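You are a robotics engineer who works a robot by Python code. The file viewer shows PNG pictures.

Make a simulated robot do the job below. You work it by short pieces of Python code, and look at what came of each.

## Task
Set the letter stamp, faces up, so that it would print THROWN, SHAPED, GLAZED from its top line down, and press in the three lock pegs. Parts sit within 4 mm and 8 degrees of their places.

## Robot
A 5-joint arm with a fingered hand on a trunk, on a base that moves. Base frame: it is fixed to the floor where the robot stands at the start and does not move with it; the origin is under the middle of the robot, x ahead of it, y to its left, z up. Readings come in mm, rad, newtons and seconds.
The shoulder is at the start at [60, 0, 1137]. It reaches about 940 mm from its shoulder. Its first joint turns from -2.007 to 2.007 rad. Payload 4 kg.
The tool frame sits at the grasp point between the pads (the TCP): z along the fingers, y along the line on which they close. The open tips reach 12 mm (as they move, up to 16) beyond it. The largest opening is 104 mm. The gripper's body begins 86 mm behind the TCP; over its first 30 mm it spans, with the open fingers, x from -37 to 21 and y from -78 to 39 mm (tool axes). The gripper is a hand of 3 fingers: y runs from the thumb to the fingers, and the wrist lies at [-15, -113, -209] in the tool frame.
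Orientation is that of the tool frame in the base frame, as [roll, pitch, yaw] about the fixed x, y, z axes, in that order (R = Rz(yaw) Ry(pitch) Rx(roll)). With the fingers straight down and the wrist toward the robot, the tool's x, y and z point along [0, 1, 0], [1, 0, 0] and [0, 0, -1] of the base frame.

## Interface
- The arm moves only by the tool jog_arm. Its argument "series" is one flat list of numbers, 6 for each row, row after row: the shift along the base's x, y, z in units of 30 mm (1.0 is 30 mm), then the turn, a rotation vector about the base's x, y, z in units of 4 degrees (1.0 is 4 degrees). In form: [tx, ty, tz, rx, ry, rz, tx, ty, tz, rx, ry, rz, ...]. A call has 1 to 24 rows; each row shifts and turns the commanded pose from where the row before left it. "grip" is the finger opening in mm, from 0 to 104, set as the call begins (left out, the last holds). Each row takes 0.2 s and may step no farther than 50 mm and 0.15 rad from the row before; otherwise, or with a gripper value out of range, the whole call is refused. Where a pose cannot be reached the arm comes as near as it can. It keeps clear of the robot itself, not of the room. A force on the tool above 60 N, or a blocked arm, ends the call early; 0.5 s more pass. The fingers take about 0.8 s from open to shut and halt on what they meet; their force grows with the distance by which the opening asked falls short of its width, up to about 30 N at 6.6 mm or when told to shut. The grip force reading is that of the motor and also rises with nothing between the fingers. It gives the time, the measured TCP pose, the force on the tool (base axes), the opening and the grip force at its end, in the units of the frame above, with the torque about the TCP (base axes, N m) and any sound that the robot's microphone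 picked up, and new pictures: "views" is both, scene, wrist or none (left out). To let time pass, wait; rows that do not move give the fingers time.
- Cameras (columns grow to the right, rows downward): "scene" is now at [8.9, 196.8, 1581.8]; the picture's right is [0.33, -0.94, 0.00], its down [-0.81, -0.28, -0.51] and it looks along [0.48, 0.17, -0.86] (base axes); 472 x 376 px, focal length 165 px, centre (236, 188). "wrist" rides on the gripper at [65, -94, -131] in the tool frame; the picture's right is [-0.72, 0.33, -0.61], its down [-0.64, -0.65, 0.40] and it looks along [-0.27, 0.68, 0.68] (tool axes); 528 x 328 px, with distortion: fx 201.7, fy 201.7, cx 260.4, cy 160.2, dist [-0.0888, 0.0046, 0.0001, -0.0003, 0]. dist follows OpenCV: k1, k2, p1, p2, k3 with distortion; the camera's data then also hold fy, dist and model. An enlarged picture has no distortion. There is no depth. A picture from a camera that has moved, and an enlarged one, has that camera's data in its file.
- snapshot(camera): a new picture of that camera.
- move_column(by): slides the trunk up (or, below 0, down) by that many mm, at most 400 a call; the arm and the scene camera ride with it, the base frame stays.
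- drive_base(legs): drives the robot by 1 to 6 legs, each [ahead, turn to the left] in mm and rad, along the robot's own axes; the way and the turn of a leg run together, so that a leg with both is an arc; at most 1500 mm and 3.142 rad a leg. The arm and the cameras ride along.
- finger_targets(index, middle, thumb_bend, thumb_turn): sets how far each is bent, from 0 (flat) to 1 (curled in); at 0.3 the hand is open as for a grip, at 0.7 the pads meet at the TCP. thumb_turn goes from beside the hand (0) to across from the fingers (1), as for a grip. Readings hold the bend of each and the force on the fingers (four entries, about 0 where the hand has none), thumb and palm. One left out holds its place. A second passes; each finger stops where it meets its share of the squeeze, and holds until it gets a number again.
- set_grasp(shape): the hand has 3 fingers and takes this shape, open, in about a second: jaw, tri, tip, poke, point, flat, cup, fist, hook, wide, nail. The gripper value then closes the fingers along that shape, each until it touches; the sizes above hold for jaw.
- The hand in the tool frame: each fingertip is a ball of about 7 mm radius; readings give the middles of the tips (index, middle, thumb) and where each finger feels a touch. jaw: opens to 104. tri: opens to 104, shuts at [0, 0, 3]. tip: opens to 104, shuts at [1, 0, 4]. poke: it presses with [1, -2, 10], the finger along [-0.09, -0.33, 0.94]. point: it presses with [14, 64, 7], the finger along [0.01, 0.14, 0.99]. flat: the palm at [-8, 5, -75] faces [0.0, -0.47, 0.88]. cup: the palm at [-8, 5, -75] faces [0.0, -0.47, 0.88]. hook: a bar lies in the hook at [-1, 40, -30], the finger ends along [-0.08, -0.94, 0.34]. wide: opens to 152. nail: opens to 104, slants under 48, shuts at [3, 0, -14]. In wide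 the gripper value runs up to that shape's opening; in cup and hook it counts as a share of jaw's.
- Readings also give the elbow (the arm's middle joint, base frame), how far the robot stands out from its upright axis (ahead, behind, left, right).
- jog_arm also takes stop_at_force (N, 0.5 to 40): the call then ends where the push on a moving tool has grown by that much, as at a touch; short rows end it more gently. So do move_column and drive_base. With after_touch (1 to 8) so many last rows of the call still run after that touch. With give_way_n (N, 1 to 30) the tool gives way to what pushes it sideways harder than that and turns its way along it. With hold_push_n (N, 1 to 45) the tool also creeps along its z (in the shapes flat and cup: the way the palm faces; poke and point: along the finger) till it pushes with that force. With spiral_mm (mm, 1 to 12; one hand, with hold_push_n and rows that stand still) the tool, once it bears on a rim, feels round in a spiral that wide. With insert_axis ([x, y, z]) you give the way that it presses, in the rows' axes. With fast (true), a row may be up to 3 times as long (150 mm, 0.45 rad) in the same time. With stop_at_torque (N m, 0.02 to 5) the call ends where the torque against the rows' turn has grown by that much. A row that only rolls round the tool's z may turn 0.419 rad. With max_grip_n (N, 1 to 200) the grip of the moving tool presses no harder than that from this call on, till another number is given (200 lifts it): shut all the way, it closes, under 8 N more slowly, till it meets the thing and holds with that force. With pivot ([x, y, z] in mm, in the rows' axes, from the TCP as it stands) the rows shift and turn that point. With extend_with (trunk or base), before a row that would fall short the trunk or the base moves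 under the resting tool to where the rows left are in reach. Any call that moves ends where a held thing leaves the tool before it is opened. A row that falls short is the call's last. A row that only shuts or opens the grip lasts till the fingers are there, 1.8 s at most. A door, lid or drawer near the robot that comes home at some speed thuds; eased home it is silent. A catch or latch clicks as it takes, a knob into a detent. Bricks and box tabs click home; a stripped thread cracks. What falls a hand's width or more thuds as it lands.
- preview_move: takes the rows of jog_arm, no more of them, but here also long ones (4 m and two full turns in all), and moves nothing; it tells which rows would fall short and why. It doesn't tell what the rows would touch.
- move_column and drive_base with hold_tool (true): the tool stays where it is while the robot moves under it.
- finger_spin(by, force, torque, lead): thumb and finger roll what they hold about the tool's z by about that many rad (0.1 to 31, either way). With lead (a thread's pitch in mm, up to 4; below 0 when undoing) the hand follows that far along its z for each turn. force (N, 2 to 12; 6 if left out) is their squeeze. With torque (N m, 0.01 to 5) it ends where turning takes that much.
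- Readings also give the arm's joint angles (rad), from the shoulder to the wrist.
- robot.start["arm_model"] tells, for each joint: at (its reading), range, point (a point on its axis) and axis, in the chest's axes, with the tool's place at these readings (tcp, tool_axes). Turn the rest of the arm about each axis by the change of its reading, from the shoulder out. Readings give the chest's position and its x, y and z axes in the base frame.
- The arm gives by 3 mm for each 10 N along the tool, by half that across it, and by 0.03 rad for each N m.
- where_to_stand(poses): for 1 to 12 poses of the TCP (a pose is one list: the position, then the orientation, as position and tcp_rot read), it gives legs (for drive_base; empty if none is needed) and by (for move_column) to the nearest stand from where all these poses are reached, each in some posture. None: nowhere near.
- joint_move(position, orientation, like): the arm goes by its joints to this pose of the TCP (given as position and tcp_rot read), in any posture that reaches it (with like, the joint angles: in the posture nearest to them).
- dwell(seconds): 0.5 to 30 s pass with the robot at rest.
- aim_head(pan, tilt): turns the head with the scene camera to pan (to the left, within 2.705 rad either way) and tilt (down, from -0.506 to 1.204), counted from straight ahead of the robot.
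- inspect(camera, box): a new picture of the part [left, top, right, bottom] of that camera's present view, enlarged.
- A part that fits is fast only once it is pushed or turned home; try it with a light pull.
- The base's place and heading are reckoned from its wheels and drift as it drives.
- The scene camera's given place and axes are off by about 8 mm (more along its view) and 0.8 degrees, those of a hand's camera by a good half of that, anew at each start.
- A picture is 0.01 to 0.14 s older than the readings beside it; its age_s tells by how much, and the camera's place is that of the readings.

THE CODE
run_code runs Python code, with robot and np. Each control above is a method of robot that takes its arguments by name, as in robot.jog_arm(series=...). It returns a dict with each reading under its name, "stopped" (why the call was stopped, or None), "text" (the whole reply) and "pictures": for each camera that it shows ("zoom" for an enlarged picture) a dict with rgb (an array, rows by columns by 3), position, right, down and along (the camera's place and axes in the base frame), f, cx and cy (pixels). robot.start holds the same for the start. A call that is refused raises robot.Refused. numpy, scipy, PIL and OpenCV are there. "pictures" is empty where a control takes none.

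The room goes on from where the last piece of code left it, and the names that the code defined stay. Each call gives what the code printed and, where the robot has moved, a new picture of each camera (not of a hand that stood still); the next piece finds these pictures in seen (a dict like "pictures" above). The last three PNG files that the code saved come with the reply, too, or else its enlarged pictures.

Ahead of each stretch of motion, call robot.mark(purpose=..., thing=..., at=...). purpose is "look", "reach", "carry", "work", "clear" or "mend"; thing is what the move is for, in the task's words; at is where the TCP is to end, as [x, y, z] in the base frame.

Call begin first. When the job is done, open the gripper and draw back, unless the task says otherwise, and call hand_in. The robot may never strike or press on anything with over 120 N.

Request:
begin()

```text
The code runs in /workdir/runs/start0.
time_s: 0.0
position: [578.2, -346.9, 1018.7]
tcp_rot: [-3.14, 0.008, 0.966]
wrist_force: [-1.4, -0.7, -0.4]
moment: [-0.04, 0.0, 0.01]
width: 103.6
finger_force: 0.0
shape: jaw
bend: [0.3, 0.3, 0.3, 0.97]
finger forces: [0.1, 0.0, 0.0, 0.1, 0.1, 0.0]
fingertips: [[6.7, 57.7, 2.3], [-11.2, 59.7, 3.8], [0.3, -58.5, 2.3]]
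joint angles: [0.613, 0.529, 0.0, 1.682, 0.0, 0.283, -0.01]
elbow: [225.4, -115.4, 1412.2]
trunk travel left (down, up): [-650.0, 340.0]
robot x, y, heading: [0.6, -1.9, 0.002]
stands out: [641.0, 286.0, 326.0, 406.0]
chest position: [0.0, -0.4, 1137.4]
chest axes: [[1.0, 0.0, 0.0], [0.0, 1.0, 0.0], [0.0, 0.0, 1.0]]
head pan, tilt: [0.337, 1.035]
at 0 s; pictures: scene, wrist
```

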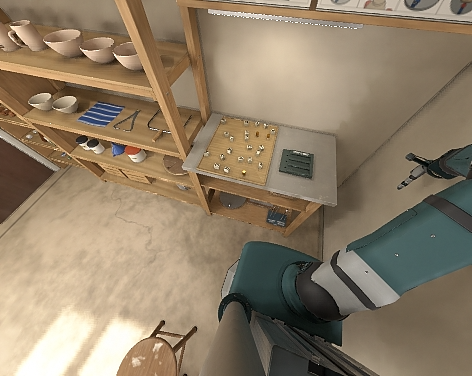

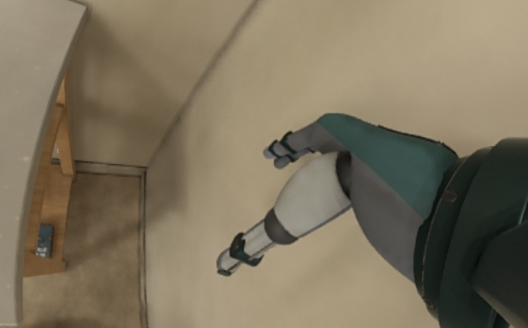

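```python
import json
from PIL import Image
print({k:v for k,v in robot.start.items() if k not in('pictures',)})
p=robot.start['pictures']['scene']
print({k:v for k,v in p.items() if k!='rgb'})
r=robot.inspect(camera='scene',box=[185,105,345,215])
print(r['text'])
z=r['pictures']['zoom']
print({k:v for k,v in z.items() if k!='rgb'}, z['rgb'].shape)
r=robot.inspect(camera='scene',box=[195,110,280,190])
r=robot.inspect(camera='scene',box=[265,135,330,190])
```

```text
{'stopped': None, 'text': 'time_s: 0.0\nposition: [578.2, -346.9, 1018.7]\ntcp_rot: [-3.14, 0.008, 0.966]\nwrist_force: [-1.4, -0.7, -0.4]\nmoment: [-0.04, 0.0, 0.01]\nwidth: 103.6\nfinger_force: 0.0\nshape: jaw\nbend: [0.3, 0.3, 0.3, 0.97]\nfinger forces: [0.1, 0.0, 0.0, 0.1, 0.1, 0.0]\nfingertips: [[6.7, 57.7, 2.3], [-11.2, 59.7, 3.8], [0.3, -58.5, 2.3]]\njoint angles: [0.613, 0.529, 0.0, 1.682, 0.0, 0.283, -0.01]\nelbow: [225.4, -115.4, 1412.2]\ntrunk travel left (down, up): [-650.0, 340.0]\nrobot x, y, heading: [0.6, -1.9, 0.002]\nstands out: [641.0, 286.0, 326.0, 406.0]\nchest position: [0.0, -0.4, 1137.4]\nchest axes: [[1.0, 0.0, 0.0], [0.0, 1.0, 0.0], [0.0, 0.0, 1.0]]\nhead pan, tilt: [0.337, 1.035]', 'time_s': 0.0, 'position': [578.2, -346.9, 1018.7], 'tcp_rot': [-3.14, 0.008, 0.966], 'wrist_force': [-1.4, -0.7, -0.4], 'moment': [-0.04, 0.0, 0.01], 'width': 103.6, 'finger_force': 0.0, 'shape': 'jaw', 'bend': [0.3, 0.3, 0.3, 0.97], 'finger forces': [0.1, 0.0, 0.0, 0.1, 0.1, 0.0], 'fingertips': [[6.7, 57.7, 2.3], [-11.2, 59.7, 3.8], [0.3, -58.5, 2.3]], 'joint angles': [0.613, 0.529, 0.0, 1.682, 0.0, 0.283, -0.01], 'elbow': [225.4, -115.4, 1412.2], 'trunk travel left (down, up)': [-650.0, 340.0], 'robot x, y, heading': [0.6, -1.9, 0.002], 'stands out': [641.0, 286.0, 326.0, 406.0], 'chest position': [0.0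, -0.4, 1137.4], 'chest axes': [[1.0, 0.0, 0.0], [0.0, 1.0, 0.0], [0.0, 0.0, 1.0]], 'head pan, tilt': [0.337, 1.035], 'arm_model': {'at': [0.61348, 0.52918, 0.0, 1.6832, 0.0, 0.28344, -0.011], 'range': [[-1.95477, 1.95477], [-0.31416, 2.70526], [0.0, 0.0], [0.03491, 2.56563], [0.0, 0.0], [-2.00713, 2.00713], [-3.00197, 3.00197]], 'point': [[60.0, 0.0, -99.9], [60.0, 0.0, 0.1], [102.0, -29.6, 87.9], [226.4, -117.2, 274.1], [319.1, -182.4, 236.2], [477.0, -293.6, 91.8], [511.5, -317.9, 35.9]], 'axis': [[0.0, 0.0, -1.0], [0.5757, 0.8177, 0.0], [0.0, 0.0, 0.0], [0.5757, 0.8177, 0.0], [0.0, 0.0, 0.0], [0.5757, 0.8177, 0.0], [0.4921, -0.3465, -0.7986]], 'slides': [False, False, False, False, False, False, False], 'tcp': [578.2, -346.8, -117.5], 'tool_axes': [[0.5685, 0.8227, -0.0066], [0.8227, -0.5685, 0.0], [-0.0038, -0.0054, -1.0]]}}
{'position': array([   8.9,  196.8, 1581.8]), 'right': array([ 0.3302, -0.9439,  0.    ]), 'down': array([-0.8112, -0.2838, -0.5112]), 'along': array([ 0.4826,  0.1688, -0.8594]), 'f': 164.7, 'cx': 236.0, 'cy': 188.0, 'age_s': 0.018}
2.95 times; it has an f, cx and cy of its own
{'position': array([   8.9,  196.8, 1581.8]), 'right': array([ 0.3302, -0.9439,  0.    ]), 'down': array([-0.8112, -0.2838, -0.5112]), 'along': array([ 0.4826,  0.1688, -0.8594]), 'f': 485.9, 'cx': 150.4, 'cy': 270.6, 'age_s': 0.018} (376, 472, 3)
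at 0 s; pictures: 002_zoom.png, 003_zoom.png, 004_zoom.png
```

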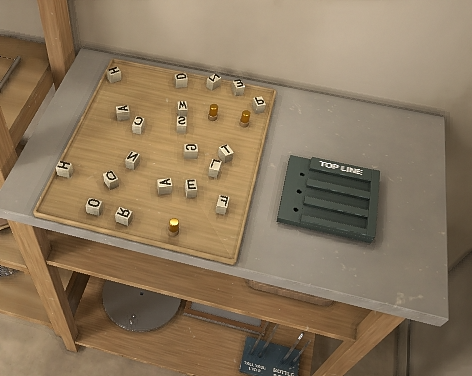

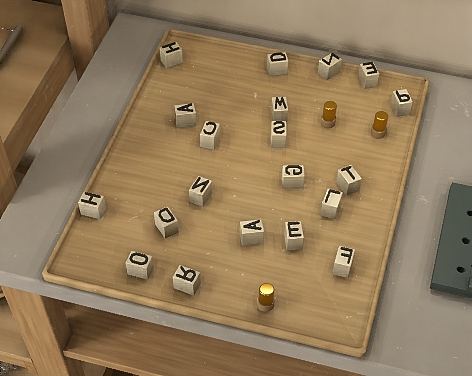

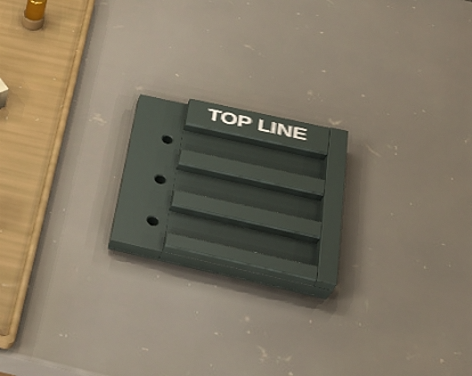

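```python
r=robot.inspect(camera='scene',box=[280,0,472,60])
import os
os.makedirs('img',exist_ok=True)
def zoom(cam,box):
    r=robot.inspect(camera=cam,box=box); return r['pictures']['zoom']
zA=zoom('scene',[213,113,283,148])
zB=zoom('scene',[195,140,270,185])
print(zA['f'],zB['f'])
```

```text
1110.6 1036.5
at 0 s; pictures: 005_zoom.png, 006_zoom.png, 007_zoom.png
```

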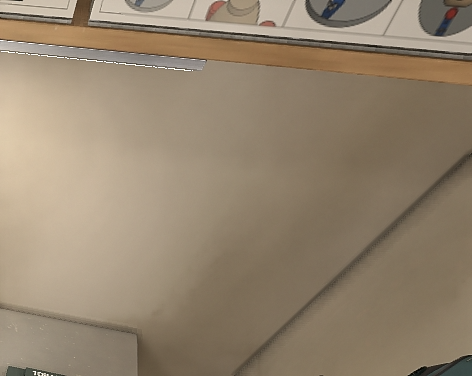

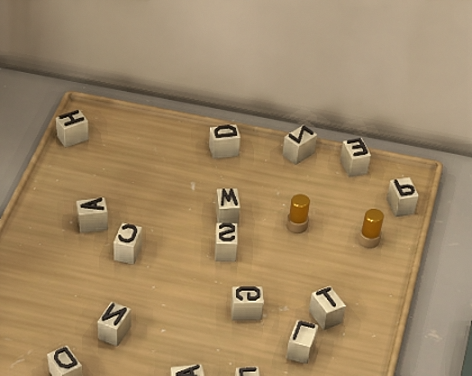

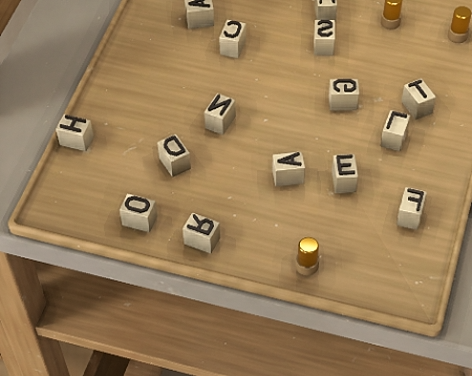

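```python
import time, cv2
w=robot.start['pictures']['wrist']
print({k:v for k,v in w.items() if k!='rgb'})
zw1=zoom('wrist',[0,0,160,100])
zw2=zoom('wrist',[0,228,160,328])
zs1=zoom('scene',[290,120,380,215])
for z in (zw1,zw2,zs1): print({k:v for k,v in z.items() if k!='rgb'}, z['rgb'].shape)
```

```text
{'position': array([ 538.1, -239.8, 1150.7]), 'right': array([-0.1387, -0.7734,  0.6185]), 'down': array([-0.9028, -0.1578, -0.3999]), 'along': array([ 0.407 , -0.6138, -0.6764]), 'f': 201.7, 'cx': 260.4, 'cy': 160.2, 'fy': 201.7, 'dist': array([-0.0888,  0.0046,  0.0001, -0.0003,  0.    ]), 'model': 'radial', 'age_s': 0.047}
{'position': array([ 538.1, -239.8, 1150.7]), 'right': array([-0.1387, -0.7734,  0.6185]), 'down': array([-0.9028, -0.1578, -0.3999]), 'along': array([ 0.407 , -0.6138, -0.6764]), 'f': 368.2, 'cx': 717.0, 'cy': 441.8, 'age_s': 0.047} (328, 528, 3)
{'position': array([ 538.1, -239.8, 1150.7]), 'right': array([-0.1387, -0.7734,  0.6185]), 'down': array([-0.9028, -0.1578, -0.3999]), 'along': array([ 0.407 , -0.6138, -0.6764]), 'f': 351.4, 'cx': 703.7, 'cy': -122.2, 'age_s': 0.047} (328, 528, 3)
{'position': array([   8.9,  196.8, 1581.8]), 'right': array([ 0.3302, -0.9439,  0.    ]), 'down': array([-0.8112, -0.2838, -0.5112]), 'along': array([ 0.4826,  0.1688, -0.8594]), 'f': 651.9, 'cx': -155.8, 'cy': 269.1, 'age_s': 0.018} (376, 472, 3)
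at 0 s; pictures: 008_zoom.png, 009_zoom.png, 010_zoom.png
```

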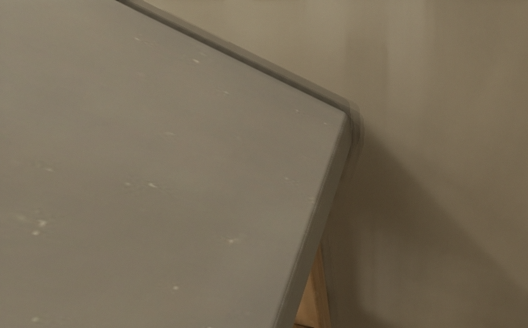

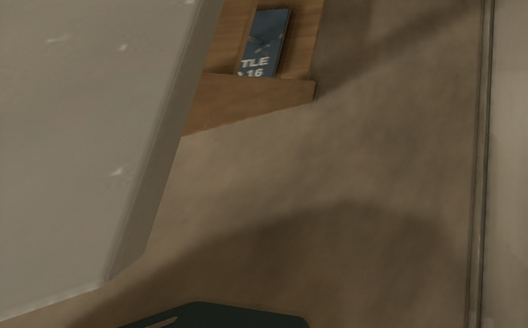

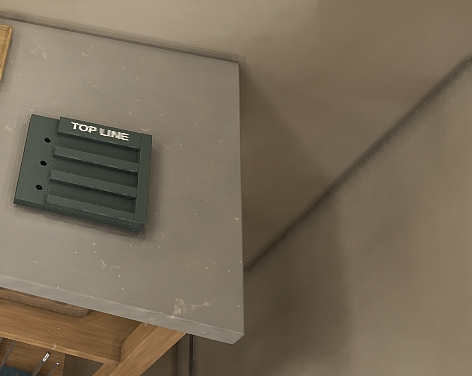

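```python
def ray(p,u,v):
    if 'dist' in p and p.get('dist') is not None:
        K=np.array([[p['f'],0,p['cx']],[0,p.get('fy',p['f']),p['cy']],[0,0,1.]])
        x,y=cv2.undistortPoints(np.array([[[u,v]]],float),K,np.array(p['dist'],float))[0,0]
    else:
        x=(u-p['cx'])/p['f']; y=(v-p['cy'])/p['f']
    d=np.array(p['along'])+x*np.array(p['right'])+y*np.array(p['down'])
    return np.array(p['position'],float),d/np.linalg.norm(d)
def tri(rays):
    A=np.zeros((3,3));b=np.zeros(3)
    for o,d in rays:
        M=np.eye(3)-np.outer(d,d);A+=M;b+=M@o
    X=np.linalg.solve(A,b)
    return X,[np.linalg.norm(np.cross(X-o,d)) for o,d in rays]
def onz(p,u,v,z):
    o,d=ray(p,u,v); return o+d*(z-o[2])/d[2]
def proj(p,X):
    X=np.asarray(X,float)-np.array(p['position']); 
    zc=X@np.array(p['along']); x=X@np.array(p['right'])/zc; y=X@np.array(p['down'])/zc
    if 'dist' in p and p.get('dist') is not None:
        k=p['dist']; r2=x*x+y*y; s=1+k[0]*r2+k[1]*r2*r2; x=x*s;y=y*s
    return np.stack([p['cx']+p['f']*x,p['cy']+p['f']*y],-1)
print(tri([ray(zw1,345,112),ray(zs1,239,62)]))
print(tri([ray(zw2,104,283),ray(zs1,243,334)]))
```

```text
(array([1004.07690769, -135.03938923,  835.24153428]), [np.float64(7.140708953405485), np.float64(7.140708953405574)])
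(array([ 488.94010663, -161.07467278,  849.1962765 ]), [np.float64(8.600823960450612), np.float64(8.600823960450654)])
at 0 s; pictures: none, as the robot has not moved
```

```python
zS=zoom('scene',[266,135,330,186])
zT1=zoom('scene',[205,110,283,160])
zT2=zoom('scene',[195,135,273,190])
def save(p,name,s=2):
    im=Image.fromarray(p['rgb']).resize((p['rgb'].shape[1]*s,p['rgb'].shape[0]*s),Image.LANCZOS); im.save(name)
def rect(p,z,x0,x1,y0,y1,s=3):
    # top view: image up = +x, image left = +y
    xs=np.arange(x1,x0,-1/s); ys=np.arange(y1,y0,-1/s)
    Xg,Yg=np.meshgrid(xs,ys,indexing='ij')
    P=np.stack([Xg,Yg,np.full_like(Xg,z)],-1)
    uv=proj(p,P).astype(np.float32)
    return cv2.remap(p['rgb'],uv[...,0],uv[...,1],cv2.INTER_CUBIC)
from PIL import ImageDraw
def grid(img,x0,x1,y0,y1,s,step=50):
    im=Image.fromarray(img); d=ImageDraw.Draw(im)
    for x in np.arange(np.ceil(x0/step)*step,x1,step):
        v=(x1-x)*s; d.line([(0,v),(8,v)],fill=(255,0,0)); d.text((10,v-5),str(int(x)),fill=(255,0,0))
        for y in np.arange(np.ceil(y0/step)*step,y1,step):
            u=(y1-y)*s; d.line([(u-3,v),(u+3,v)],fill=(255,0,0)); d.line([(u,v-3),(u,v+3)],fill=(255,0,0))
    for y in np.arange(np.ceil(y0/step)*step,y1,step):
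        u=(y1-y)*s; d.line([(u,0),(u,8)],fill=(255,0,0)); d.text((u-8,10),str(int(y)),fill=(255,0,0))
    return im
zT=zoom('scene',[192,108,286,190])
grid(rect(zT,872,450,1000,130,620,2),450,1000,130,620,2).save('tray.png')
grid(rect(zS,860,560,830,-110,170,3),560,830,-110,170,3).save('stamp.png')
save(zS,'stamp_raw.png')
```

```text
at 0 s; pictures: tray.png, stamp.png, stamp_raw.png
```

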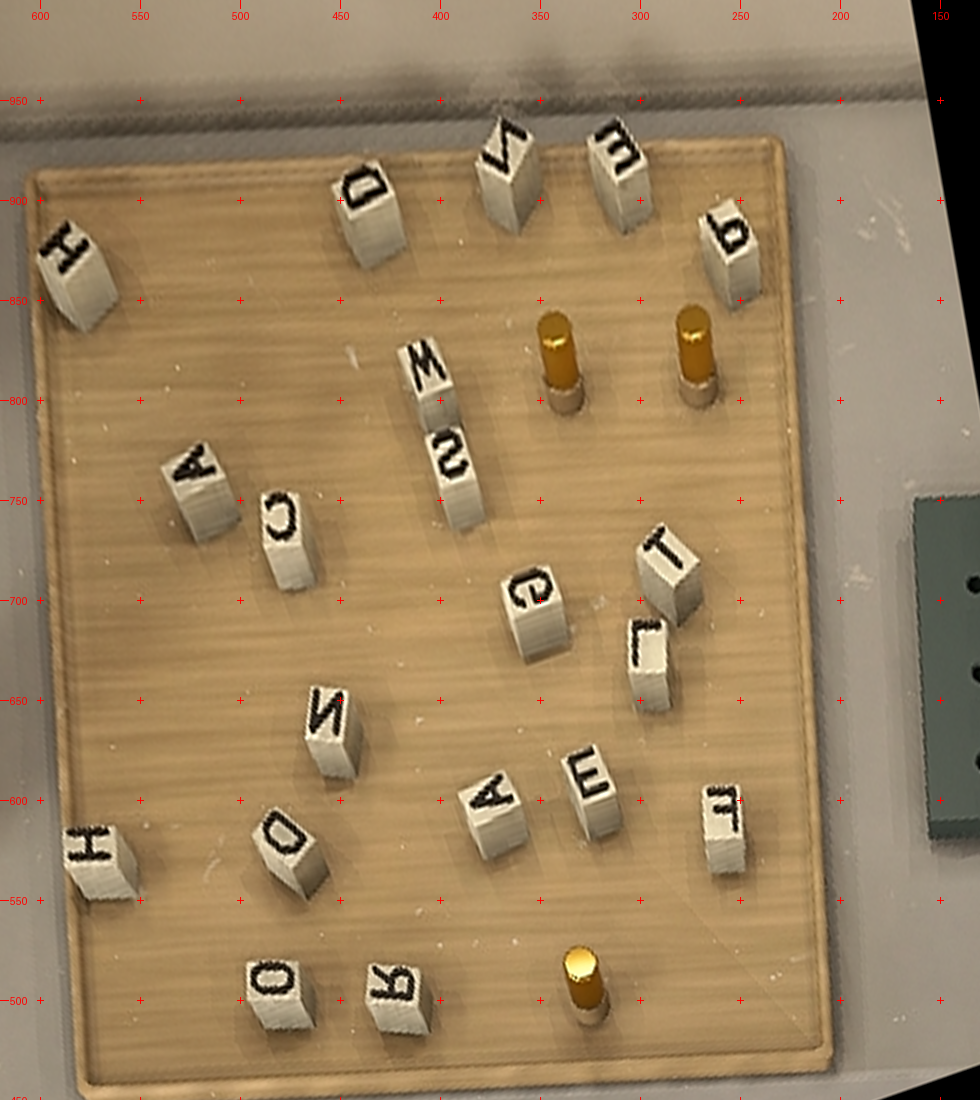

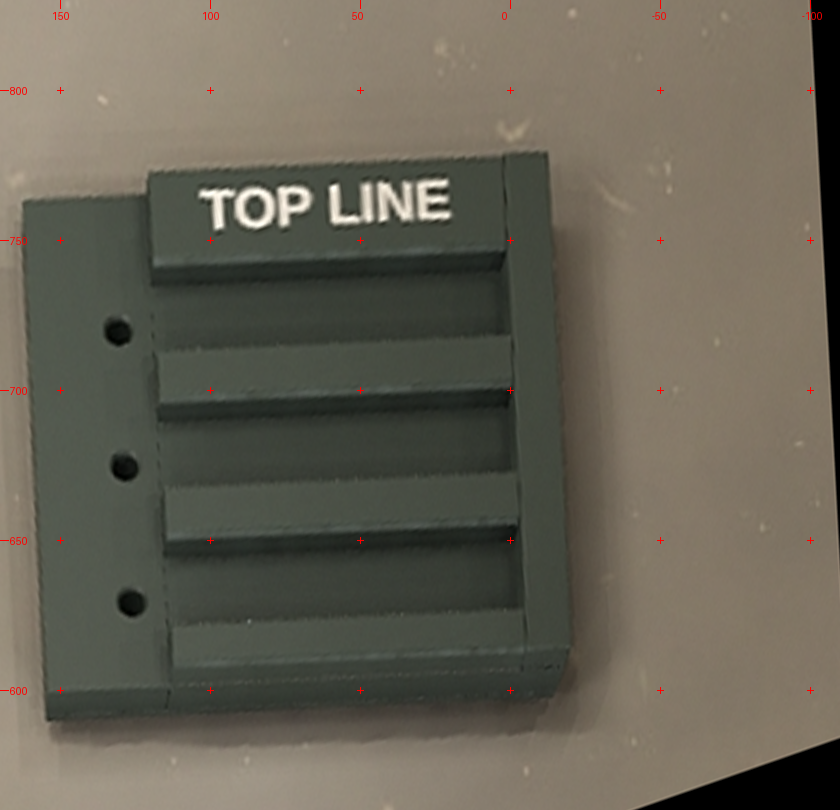

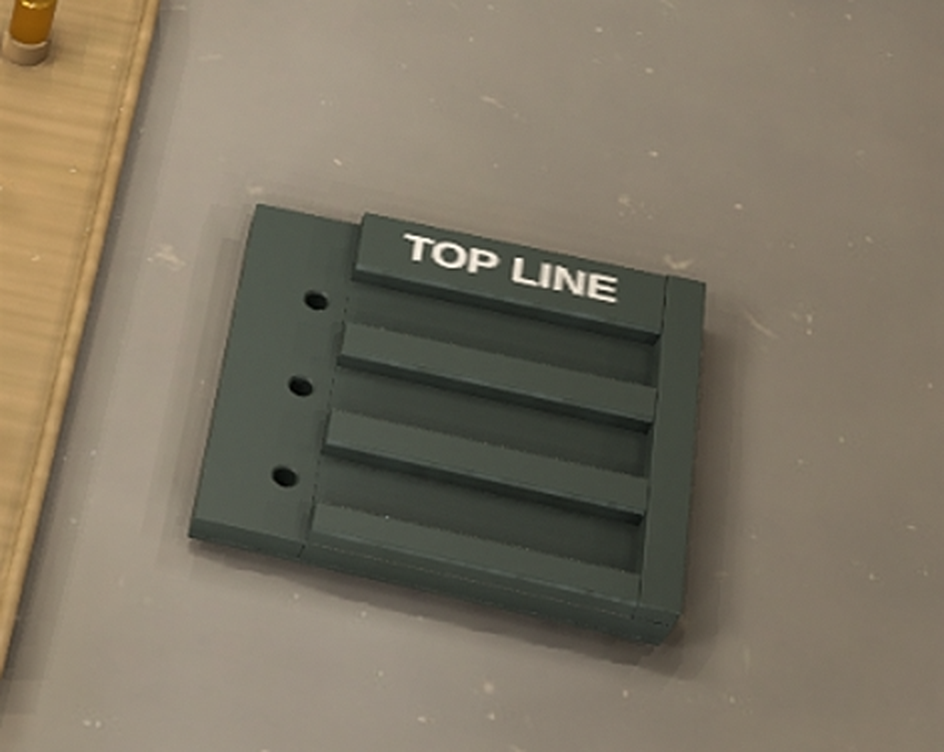

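```python
zB=zoom('scene',[90,170,380,376])
save(zB,'base.png')
s0=robot.start['pictures']['scene']
grid(rect(zB,0,-700,1100,-700,1100,0.5),-700,1100,-700,1100,0.5,step=200).save('floor.png')
L0=dict(H1=(877,588),D1=(906,438),Z=(927,367),E1=(927,312),P=(885,256),W=(818,407),S=(773,395),A1=(767,525),C=(741,480),G=(706,355),T=(725,288),L=(678,296),N=(644,456),A2=(603,376),E2=(613,327),F=(595,259),H2=(578,576),D2=(584,478),O=(511,484),R=(508,424))
tiles=[]
for k,(x,y) in L0.items():
    u,v=proj(s0,[x,y,872]); z=zoom('scene',[u-30,v-24,u+30,v+24])
    t=Image.fromarray(rect(z,872,x-25,x+25,y-25,y+25,4)); ImageDraw.Draw(t).text((2,2),k,fill=(255,0,0)); tiles.append(np.array(t)[:200,:200])
Image.fromarray(np.vstack([np.hstack(tiles[i:i+5]) for i in range(0,20,5)])).save('tiles.png')
```

```text
at 0 s; pictures: base.png, floor.png, tiles.png
```

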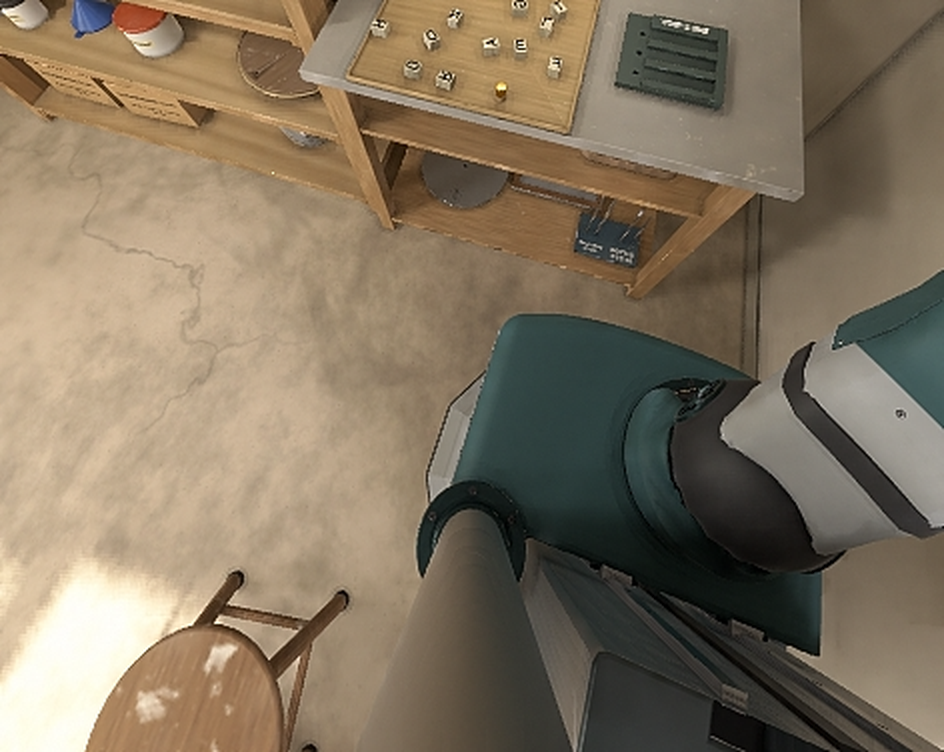

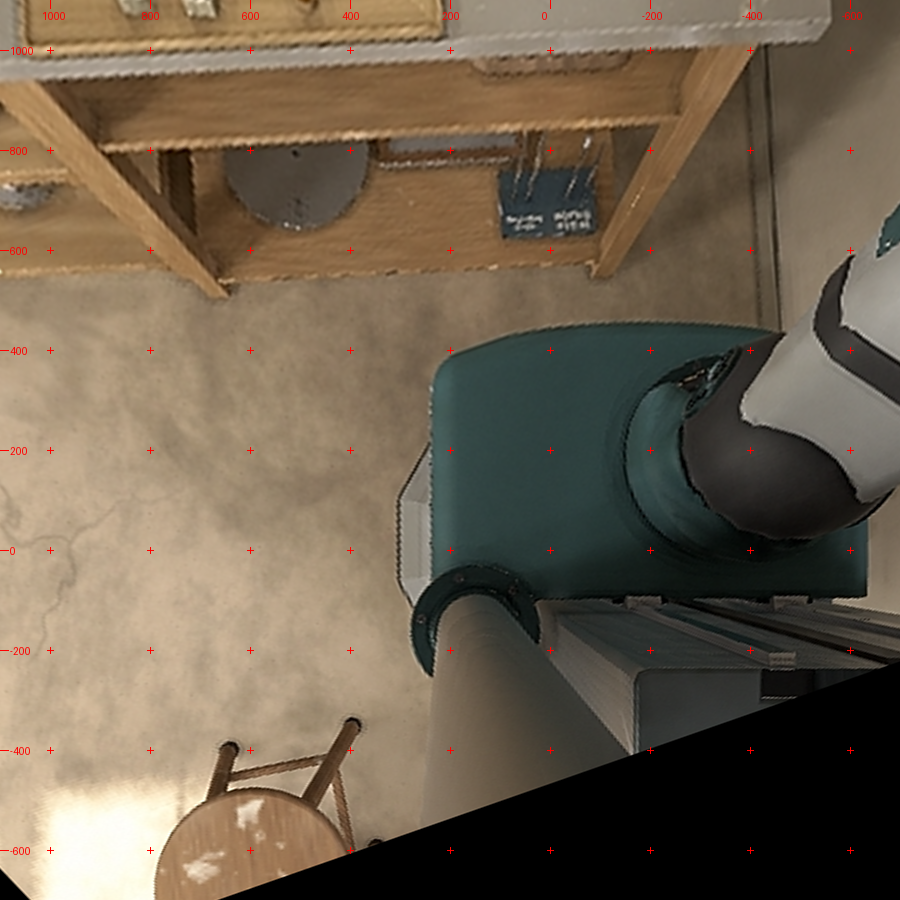

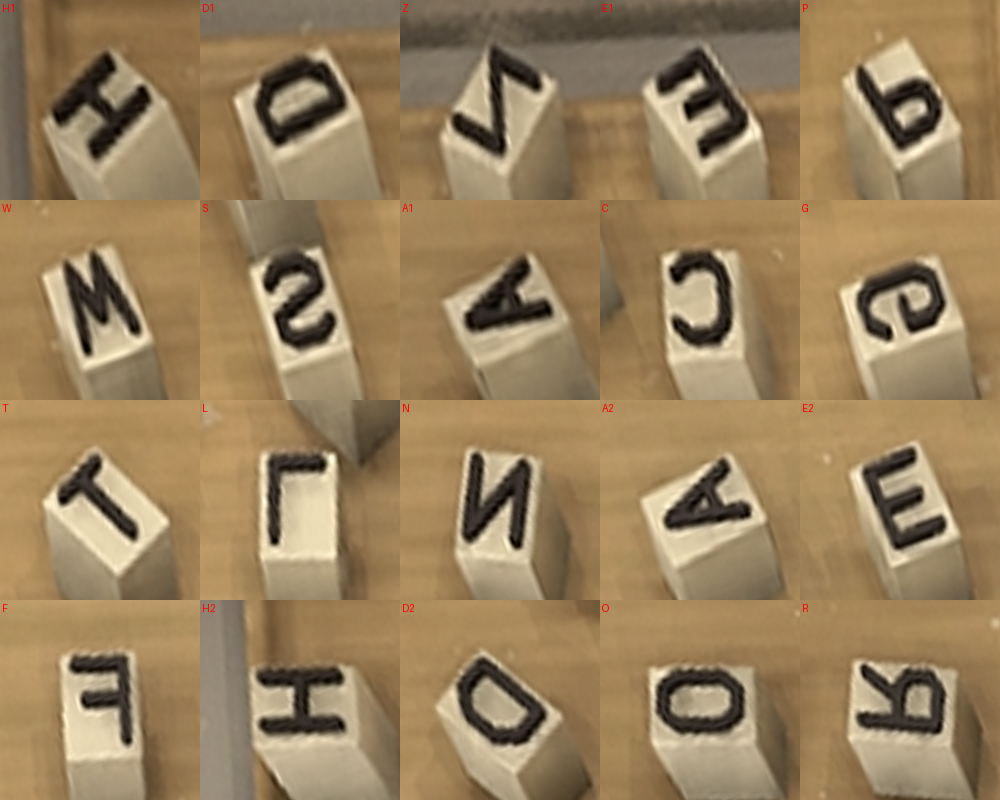

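```python
robot.mark(purpose='reach',thing='letter blocks on the tray',at=[815,318,1019])
r=robot.drive_base(legs=[[0,0.77],[228,0]])
print(r['text'])
r=robot.aim_head(pan=-0.77,tilt=0.85)
print(r['text'])
print({k:v for k,v in r['pictures']['scene'].items() if k!='rgb'})
```

```text
time_s: 3.9
position: [827.6, 285.7, 1019.5]
tcp_rot: [-3.141, 0.006, 1.706]
wrist_force: [-0.4, 0.0, 0.0]
moment: [-0.02, 0.01, -0.02]
width: 103.6
finger_force: 0.0
shape: jaw
bend: [0.3, 0.3, 0.3, 0.97]
finger forces: [0.1, 0.0, 0.0, 0.0, 0.0, 0.0]
fingertips: [[6.7, 57.7, 2.3], [-11.2, 59.7, 3.8], [0.3, -58.5, 2.3]]
joint angles: [0.613, 0.531, 0.0, 1.682, 0.0, 0.284, -0.01]
elbow: [414.2, 215.7, 1412.7]
trunk travel left (down, up): [-650.0, 340.0]
robot x, y, heading: [165.4, 152.5, 0.743]
stands out: [642.0, 286.0, 326.0, 406.0]
chest position: [166.0, 150.4, 1136.6]
chest axes: [[0.7375, 0.6753, -0.0006], [-0.6753, 0.7375, 0.0], [0.0005, 0.0004, 1.0]]
head pan, tilt: [0.337, 1.033]
time_s: 5.7
position: [827.1, 285.3, 1019.8]
tcp_rot: [3.141, 0.006, 1.71]
wrist_force: [-0.5, 0.0, 0.2]
moment: [-0.02, 0.05, 0.0]
width: 103.6
finger_force: 0.2
shape: jaw
bend: [0.3, 0.3, 0.3, 0.97]
finger forces: [0.0, 0.0, 0.1, 0.1, 0.1, 0.0]
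fingertips: [[6.7, 57.7, 2.3], [-11.2, 59.7, 3.8], [0.3, -58.5, 2.3]]
joint angles: [0.613, 0.531, 0.0, 1.682, 0.0, 0.284, -0.01]
elbow: [411.1, 218.7, 1412.3]
trunk travel left (down, up): [-650.0, 340.0]
robot x, y, heading: [165.3, 152.4, 0.743]
stands out: [641.0, 286.0, 326.0, 406.0]
chest position: [165.5, 149.9, 1136.6]
chest axes: [[0.7374, 0.6754, 0.0], [-0.6754, 0.7374, 0.0], [0.0, 0.0, 1.0]]
head pan, tilt: [-0.771, 0.848]
{'position': array([  89.3,  235. , 1596.5]), 'right': array([-0.0291, -0.9996,  0.    ]), 'down': array([-0.7501,  0.0218, -0.661 ]), 'along': array([ 0.6607, -0.0192, -0.7504]), 'f': 164.7, 'cx': 236.0, 'cy': 188.0, 'age_s': 0.042}
at 6 s; pictures: scene, wrist
```

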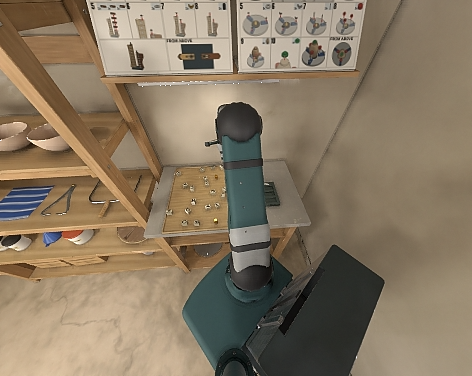

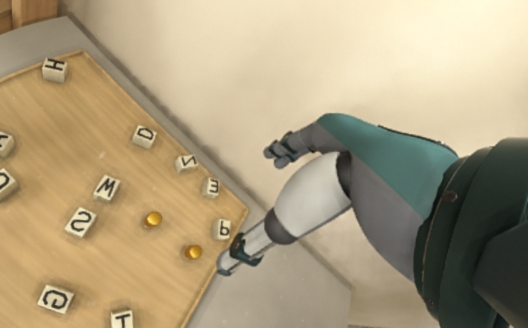

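```python
zp=zoom('scene',[85,0,365,90]); save(zp,'poster.png')
last=r
w=seen['wrist']
print({k:v for k,v in w.items() if k!='rgb'})
t0=time.time()
a=zoom('wrist',[30,150,250,328]); print(time.time()-t0); save(a,'a.png')
b=zoom('wrist',[190,100,370,290]); save(b,'b.png')
```

```text
{'position': array([ 724.4,  338. , 1151. ]), 'right': array([ 0.4214, -0.664 ,  0.6177]), 'down': array([-0.5582, -0.7267, -0.4003]), 'along': array([ 0.7147, -0.1761, -0.6769]), 'f': 201.7, 'cx': 260.4, 'cy': 160.2, 'fy': 201.7, 'dist': array([-0.0888,  0.0046,  0.0001, -0.0003,  0.    ]), 'model': 'radial', 'age_s': 0.038}
1.0323596000671387
at 6 s; pictures: poster.png, a.png, b.png
```

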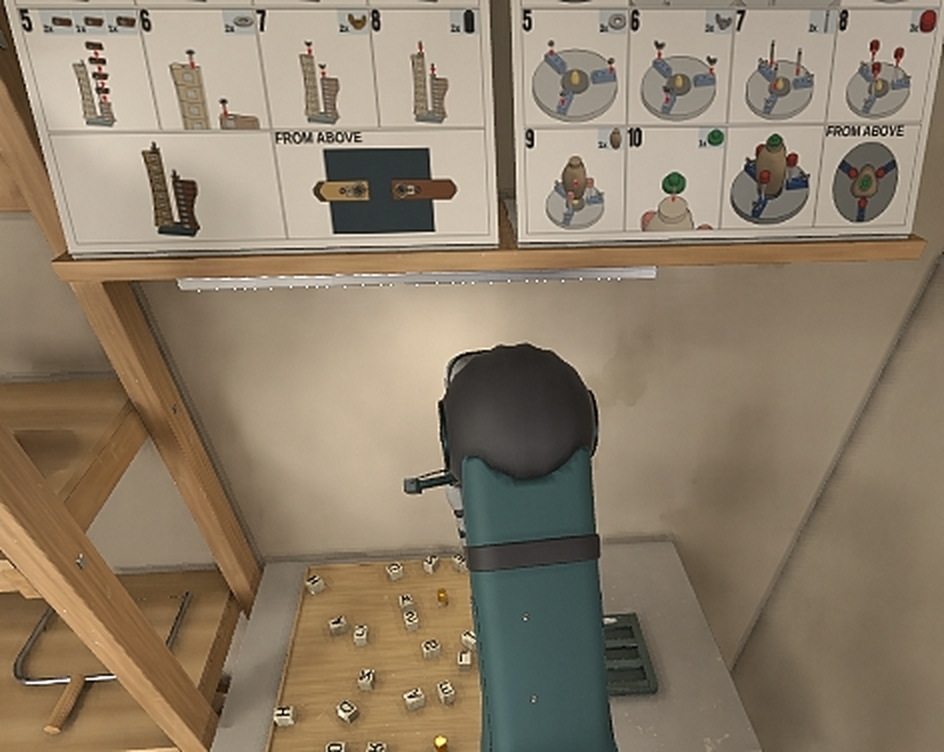

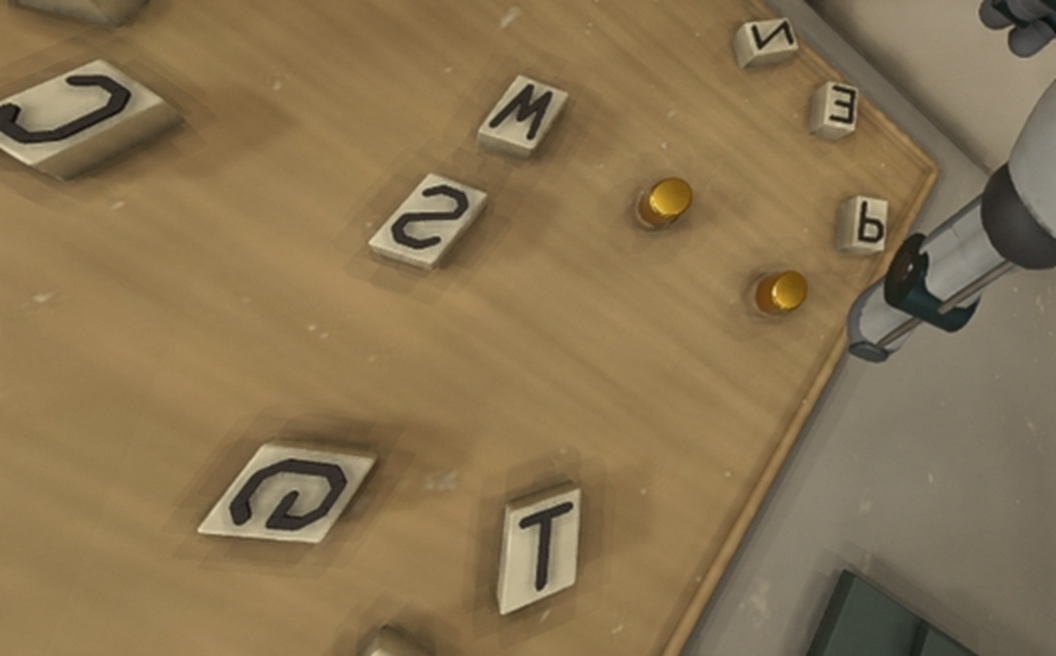

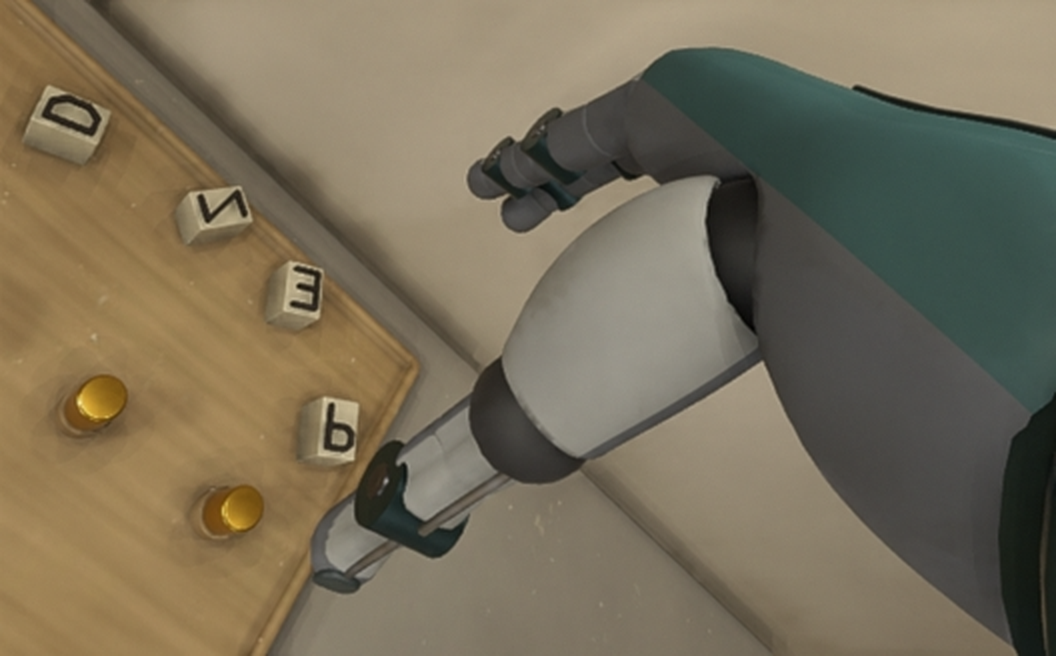

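```python
lib=r'''
import numpy as np, cv2, time, pickle
from PIL import Image, ImageDraw
from scipy.spatial.transform import Rotation as Rot
from scipy.optimize import least_squares, brentq
from scipy.ndimage import map_coordinates, gaussian_filter
D=np.deg2rad
def Rz(a): return Rot.from_euler('z',a).as_matrix()
def Ry(a): return Rot.from_euler('y',a).as_matrix()
def Rx(a): return Rot.from_euler('x',a).as_matrix()
def rpy2R(e): return Rot.from_euler('xyz',e).as_matrix()
def wrap(a,p=2*np.pi): return (a+p/2)%p-p/2
def camR(p):
    M=np.stack([p['right'],p['down'],p['along']],1).astype(float)
    U,_,Vt=np.linalg.svd(M); return U@Vt
def corrected(p,dl):
    R=camR(p); R2=R@Rot.from_rotvec(dl[3:6]).as_matrix()
    q=dict(p); q['position']=np.array(p['position'],float)+R@dl[:3]
    q['right'],q['down'],q['along']=R2[:,0],R2[:,1],R2[:,2]
    return q
def corners(x,y,yaw,z,l,w):
    c,s=np.cos(yaw),np.sin(yaw)
    P=np.array([[l/2,w/2],[l/2,-w/2],[-l/2,-w/2],[-l/2,w/2]])
    return np.c_[x+P[:,0]*c-P[:,1]*s,y+P[:,0]*s+P[:,1]*c,np.full(4,z)]
'''
open('lib0.py','w').write(lib); exec(lib)
am=robot.start['arm_model']
T0=np.array(am['tool_axes']).T; U,_,Vt=np.linalg.svd(T0); T0=U@Vt
b0=am['at'][1]+am['at'][3]+am['at'][5]-np.pi/2
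Rt=(Rz(-am['at'][0])@Ry(b0)@Rx(am['at'][6])).T@T0
Wt=T0.T@(np.array(am['point'][5])-np.array(am['tcp']))
print(Rt.round(4),Wt)
def Rhbq(h,b,q): return Rz(h)@Ry(b)@Rx(q)@Rt
SH=np.array(last['chest position'])+60*np.array(last['chest axes'][0]); H0=np.arctan2(last['chest axes'][0][1],last['chest axes'][0][0])
def solve_h(p,b,q):
    o=Rhbq(0,b,q)@Wt   # wrist offset in arm-plane axes
    d=np.asarray(p)[:2]-SH[:2]; r=np.hypot(*d)
    return np.arctan2(d[1],d[0])+np.arcsin(o[1]/r)
def Rof(p,b,q): return Rhbq(solve_h(p,b,q),b,q)
def bq_of(r):
    j=r['joint angles']; return j[1]+j[3]+j[5]-np.pi/2, j[6]
b,q=bq_of(last); print(SH,H0,b,q,solve_h(last['position'],b,q),H0-last['joint angles'][0])
print(Rot.from_matrix(Rof(last['position'],b,q)).as_euler('xyz'),last['tcp_rot'])

def sample(img,p,P):
    uv=proj(p,P); return map_coordinates(img,[uv[...,1],uv[...,0]],order=1,mode='nearest')
def white(p): 
    im=p['rgb'].astype(float); return im[...,2]
def find_top(p,x,y,yaw,z,l=26,w=19,sr=14,ar=12):
    img=gaussian_filter(white(p),0.8)
    t=np.linspace(-0.9,0.9,12)
    def band(e):
        return np.r_[np.c_[np.full(12,l/2+e),t*w/2],np.c_[np.full(12,-l/2-e),t*w/2],np.c_[t*l/2,np.full(12,w/2+e)],np.c_[t*l/2,np.full(12,-w/2-e)]]
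    bi,bo=band(-0.9),band(0.9); best=(-1e9,)
    g=np.arange(-sr,sr+.1,0.7); GX,GY=np.meshgrid(g,g,indexing='ij')
    for a in yaw+D(np.arange(-ar,ar+.1,3)):
        Rm=Rz(a)[:2,:2]; sc=0
        v=[]
        for bb in (bi,bo):
            Q=bb@Rm.T
            P=np.stack([x+GX[...,None]+Q[:,0],y+GY[...,None]+Q[:,1],np.full(GX.shape+(len(Q),),z)],-1)
            v.append(sample(img,p,P))
        sc=np.clip(v[0]-v[1],-10,45).mean(-1); i=np.unravel_index(sc.argmax(),sc.shape)
        if sc[i]>best[0]: best=(sc[i],x+GX[i],y+GY[i],a)
    return best
def edge_pts(p,x,y,yaw,z,l=26,w=19,hw=1.6):
    # sub-pixel points on the four edges of the top face: list of (edge,u,v)
    img=gaussian_filter(white(p),0.7); C=corners(x,y,yaw,z,l,w); out=[]
    cen=C.mean(0); s=np.arange(-hw-.6,hw+.61,0.1)
    for e in range(4):
        A,B=C[e],C[(e+1)%4]; n=(A+B)/2-cen; n/=np.linalg.norm(n)
        pts=[]
        for t in np.linspace(0.1,0.9,17):
            P=A+(B-A)*t+s[:,None]*n; v=sample(img,p,P); g=-(v[4:]-v[:-4]); ss=s[2:-2]
            k=4+g[4:-4].argmax()
            if g[k]<5 or k in (4,len(g)-5) or v[min(k+8,len(v)-1)]<35 and v[max(k-4,0)]<90: continue
            lo,hi=max(k-4,0),k+5; ww=np.clip(g[lo:hi]-0.4*g[k],0,None); s0=(ww*ss[lo:hi]).sum()/ww.sum()
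            pts.append((t,s0))
        if len(pts)<5: continue
        pts=np.array(pts); bestm=None
        for i in range(len(pts)):
            for j in range(i+3,len(pts)):
                k=(pts[j,1]-pts[i,1])/(pts[j,0]-pts[i,0]); 
                if abs(k)>2.5: continue
                m=np.abs(pts[i,1]+k*(pts[:,0]-pts[i,0])-pts[:,1])<0.2
                if bestm is None or m.sum()>bestm.sum(): bestm=m
        if bestm is None or bestm.sum()<5: continue
        for t,s0 in pts[bestm]:
            u,v=proj(p,A+(B-A)*t+s0*n); out.append((e,u,v))
    return np.array(out)
def rays_z(p,uv,z):
    R=camR(p); d=np.c_[(uv[:,0]-p['cx'])/p['f'],(uv[:,1]-p['cy'])/p['f'],np.ones(len(uv))]@R.T
    o=np.array(p['position'],float); return o+d*((z-o[2])/d[:,2])[:,None]
def edge_res(p,E,x,y,yaw,z,l,w):
    P=rays_z(p,E[:,1:],z); Q=(P[:,:2]-[x,y])@Rz(yaw)[:2,:2]; e=E[:,0].astype(int)
    return np.choose(e,[Q[:,0]-l/2,-Q[:,1]-w/2,-Q[:,0]-l/2,Q[:,1]-w/2])
def fit_top(p,E,x,y,yaw,z,l=26,w=19,free=True):
    if free:
        s=least_squares(lambda a:np.r_[edge_res(p,E,a[0],a[1],a[2],z,a[3],a[4]),0.05*(a[3]-l),0.05*(a[4]-w)],[x,y,yaw,l,w],loss='soft_l1',f_scale=0.2); return s.x,np.std(s.fun)
    s=least_squares(lambda a:edge_res(p,E,a[0],a[1],a[2],z,l,w),[x,y,yaw],loss='soft_l1',f_scale=0.2); return np.r_[s.x,l,w],np.std(s.fun)
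def zoom_at(cam,base,X,half):
    # enlarged picture round world point X, half = half-height in mm
    u,v=proj(base,X); H,W=base['rgb'].shape[:2]
    if not(-5<u<W+5 and -5<v<H+5): return None
    dep=(np.array(X)-base['position'])@base['along']
    rr=np.hypot((u-base['cx'])/base['f'],(v-base['cy'])/base['f'])
    hh=max(half*base['f']/dep*np.sqrt(1+0.3*rr*rr),H/12.); hw=hh*W/H
    u=np.clip(u,hw,W-hw); v=np.clip(v,hh,H-hh)
    return zoom(cam,[float(u-hw),float(v-hh),float(u+hw),float(v+hh)])
def tile(p,pose,z,name='',E=None,h=25,s=5):
    x,y,yaw,l,w=pose
    t=Image.fromarray(rect(p,z,x-h,x+h,y-h,y+h,s)[:2*h*s,:2*h*s]); d=ImageDraw.Draw(t)
    C=corners(x,y,yaw,z,l,w); f=lambda P:((y+h-P[1])*s,(x+h-P[0])*s)
    for i in range(4): d.line([f(C[i]),f(C[(i+1)%4])],fill=(255,0,0) if i==0 else (0,255,0))
    if E is not None and len(E):
        for P in rays_z(p,E[:,1:],z): d.point(f(P),fill=(0,0,255))
    d.text((2,2),name,fill=(255,0,0)); return np.array(t)
def sheet(tiles,name,n=4):
    tiles=list(tiles)
    while len(tiles)%n and len(tiles)>n: tiles.append(np.zeros_like(tiles[0]))
    Image.fromarray(np.vstack([np.hstack(tiles[i:i+n]) for i in range(0,len(tiles),n)])).save(name)
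Y0=dict(H1=-48,D1=-60,Z=-33,E1=32,P=-150,W=-162,S=16,A1=118,C=2,G=107,T=45,L=180,N=-6,A2=117,E2=-159,F=1,H2=90,D2=49,O=90,R=-93)
B={k:np.array([*L0[k],D(Y0[k])],float) for k in L0}
OBS=[]
ZT=872
tiles=[]
for k in ['H1','D1','Z','E1','P','W','S','A1','C','G','T']:
    x,y,a=B[k]; z=zoom_at('wrist',w,[x,y,ZT],32)
    if z is None: continue
    sc,x,y,a=find_top(z,x,y,a,ZT,sr=21); E=edge_pts(z,x,y,a,ZT)
    if len(E)<10: print(k,'few'); continue
    ps,sd=fit_top(z,E,x,y,a,ZT)
    print(k,round(sc,1),(ps[:2]-B[k][:2]).round(1),np.degrees(ps[2]).round(1),ps[3:].round(2),len(E),round(sd,2))
    tiles.append(tile(z,ps,ZT,k,E)); OBS.append(dict(view=1,cam='wrist',name=k,pic=z,E=E,ps=ps))
sheet(tiles,'t.png')
```

```text
[[-0.      0.6018  0.7986]
 [ 1.      0.      0.    ]
 [-0.      0.7986 -0.6018]] [ -15.14570282 -113.50577227 -209.20137989]
[ 209.744  190.424 1136.6  ] 0.7415418177940793 0.9262036732051033 -0.01 0.128792607398337 0.12854181779407936
[-3.14038955  0.00599     1.70760545] [3.141, 0.006, 1.71]
H1 few
D1 18.8 [-22.   -8.6] -61.1 [26.31 19.  ] 32 0.04
Z 15.9 [-21.7 -15.1] -29.5 [26.   18.99] 21 0.06
E1 14.4 [-5.8 -1.9] 34.0 [26. 19.] 14 0.04
P 19.8 [-20.9  -6.9] -147.7 [26.   18.96] 35 0.05
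W 18.0 [-20.5  -8.8] -157.2 [26.   19.11] 22 0.04
S 45.0 [18.5  0.8] 23.0 [26.08 19.13] 65 0.05
A1 11.5 [-21.6 -11. ] 117.6 [26. 19.] 11 0.06
C 14.1 [-16.7 -12.1] 3.5 [26.   19.28] 22 0.2
G 20.5 [-21.2 -18.4] 110.3 [26.   19.13] 31 0.09
T 16.6 [-16.5 -19.9] 45.9 [26.11 19.  ] 26 0.04
at 6 s; pictures: t.png
```

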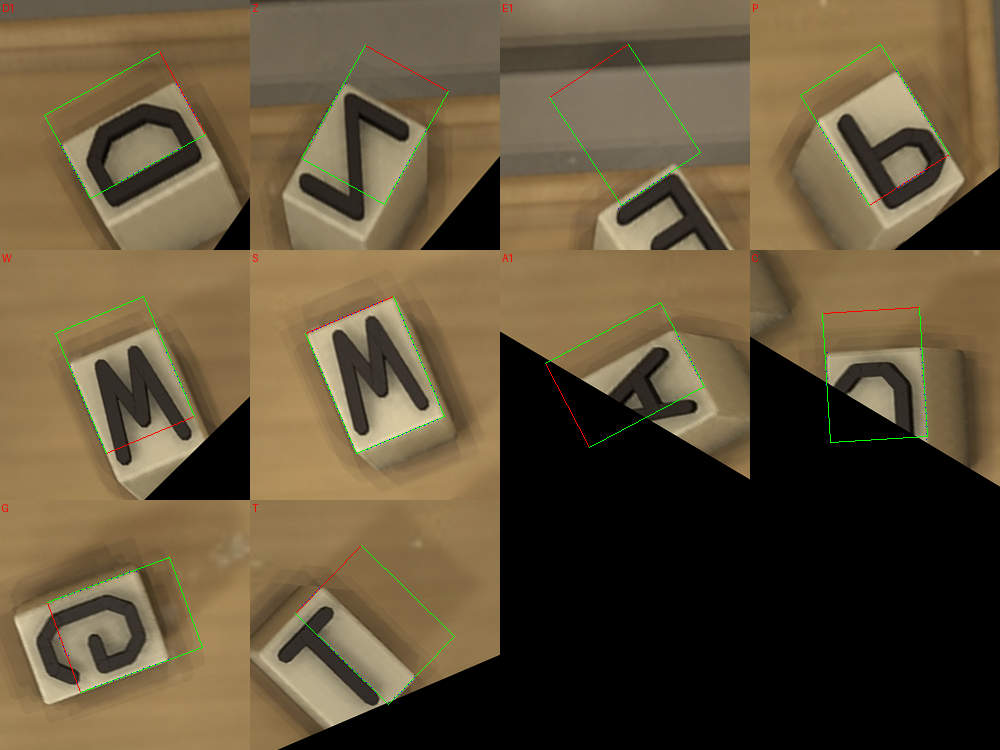

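```python
OBS=[]
tiles=[]
for k in ['H1','D1','Z','E1','P','W','S','A1','C','G','T']:
    x,y,a=B[k]+[-27,-9,0.05]; z=zoom_at('wrist',w,[x,y,ZT],32)
    if z is None: continue
    sc,x,y,a=find_top(z,x,y,a,ZT,sr=12); E=edge_pts(z,x,y,a,ZT)
    if len(E)<10: print(k,'few'); continue
    ps,sd=fit_top(z,E,x,y,a,ZT)
    print(k,round(sc,1),(ps[:2]-B[k][:2]).round(1),np.degrees(ps[2]).round(1),ps[3:].round(2),len(E),round(sd,2))
    tiles.append(tile(z,ps,ZT,k,E)); OBS.append(dict(view=1,cam='wrist',name=k,pic=z,E=E,ps=ps))
sheet(tiles,'t.png')
s1=seen['scene']
zs=zoom('scene',[155,160,245,232])
grid(rect(zs,ZT,450,1000,130,620,2),450,1000,130,620,2).save('tray.png')
```

```text
H1 30.1 [-32.9 -17.3] -43.3 [26.41 19.  ] 33 0.06
D1 37.0 [-27.9 -12. ] -61.0 [26.39 19.36] 66 0.06
Z 38.7 [-29.3 -10.9] -28.9 [26.11 19.01] 67 0.04
E1 40.4 [-29.3 -11.2] 34.1 [26.05 18.94] 67 0.03
P 42.2 [-26.  -10.2] -148.1 [25.99 18.95] 62 0.05
W 44.7 [-26.5 -11.4] -157.3 [26.13 19.22] 63 0.05
S 44.9 [-26.2 -12. ] 18.0 [27.78 19.09] 59 0.05
G 45.0 [-23.8 -11.6] 110.3 [26.52 19.14] 67 0.06
T 45.0 [-25.  -11.6] 46.2 [26.15 20.28] 63 0.06
at 6 s; pictures: t.png, tray.png
```

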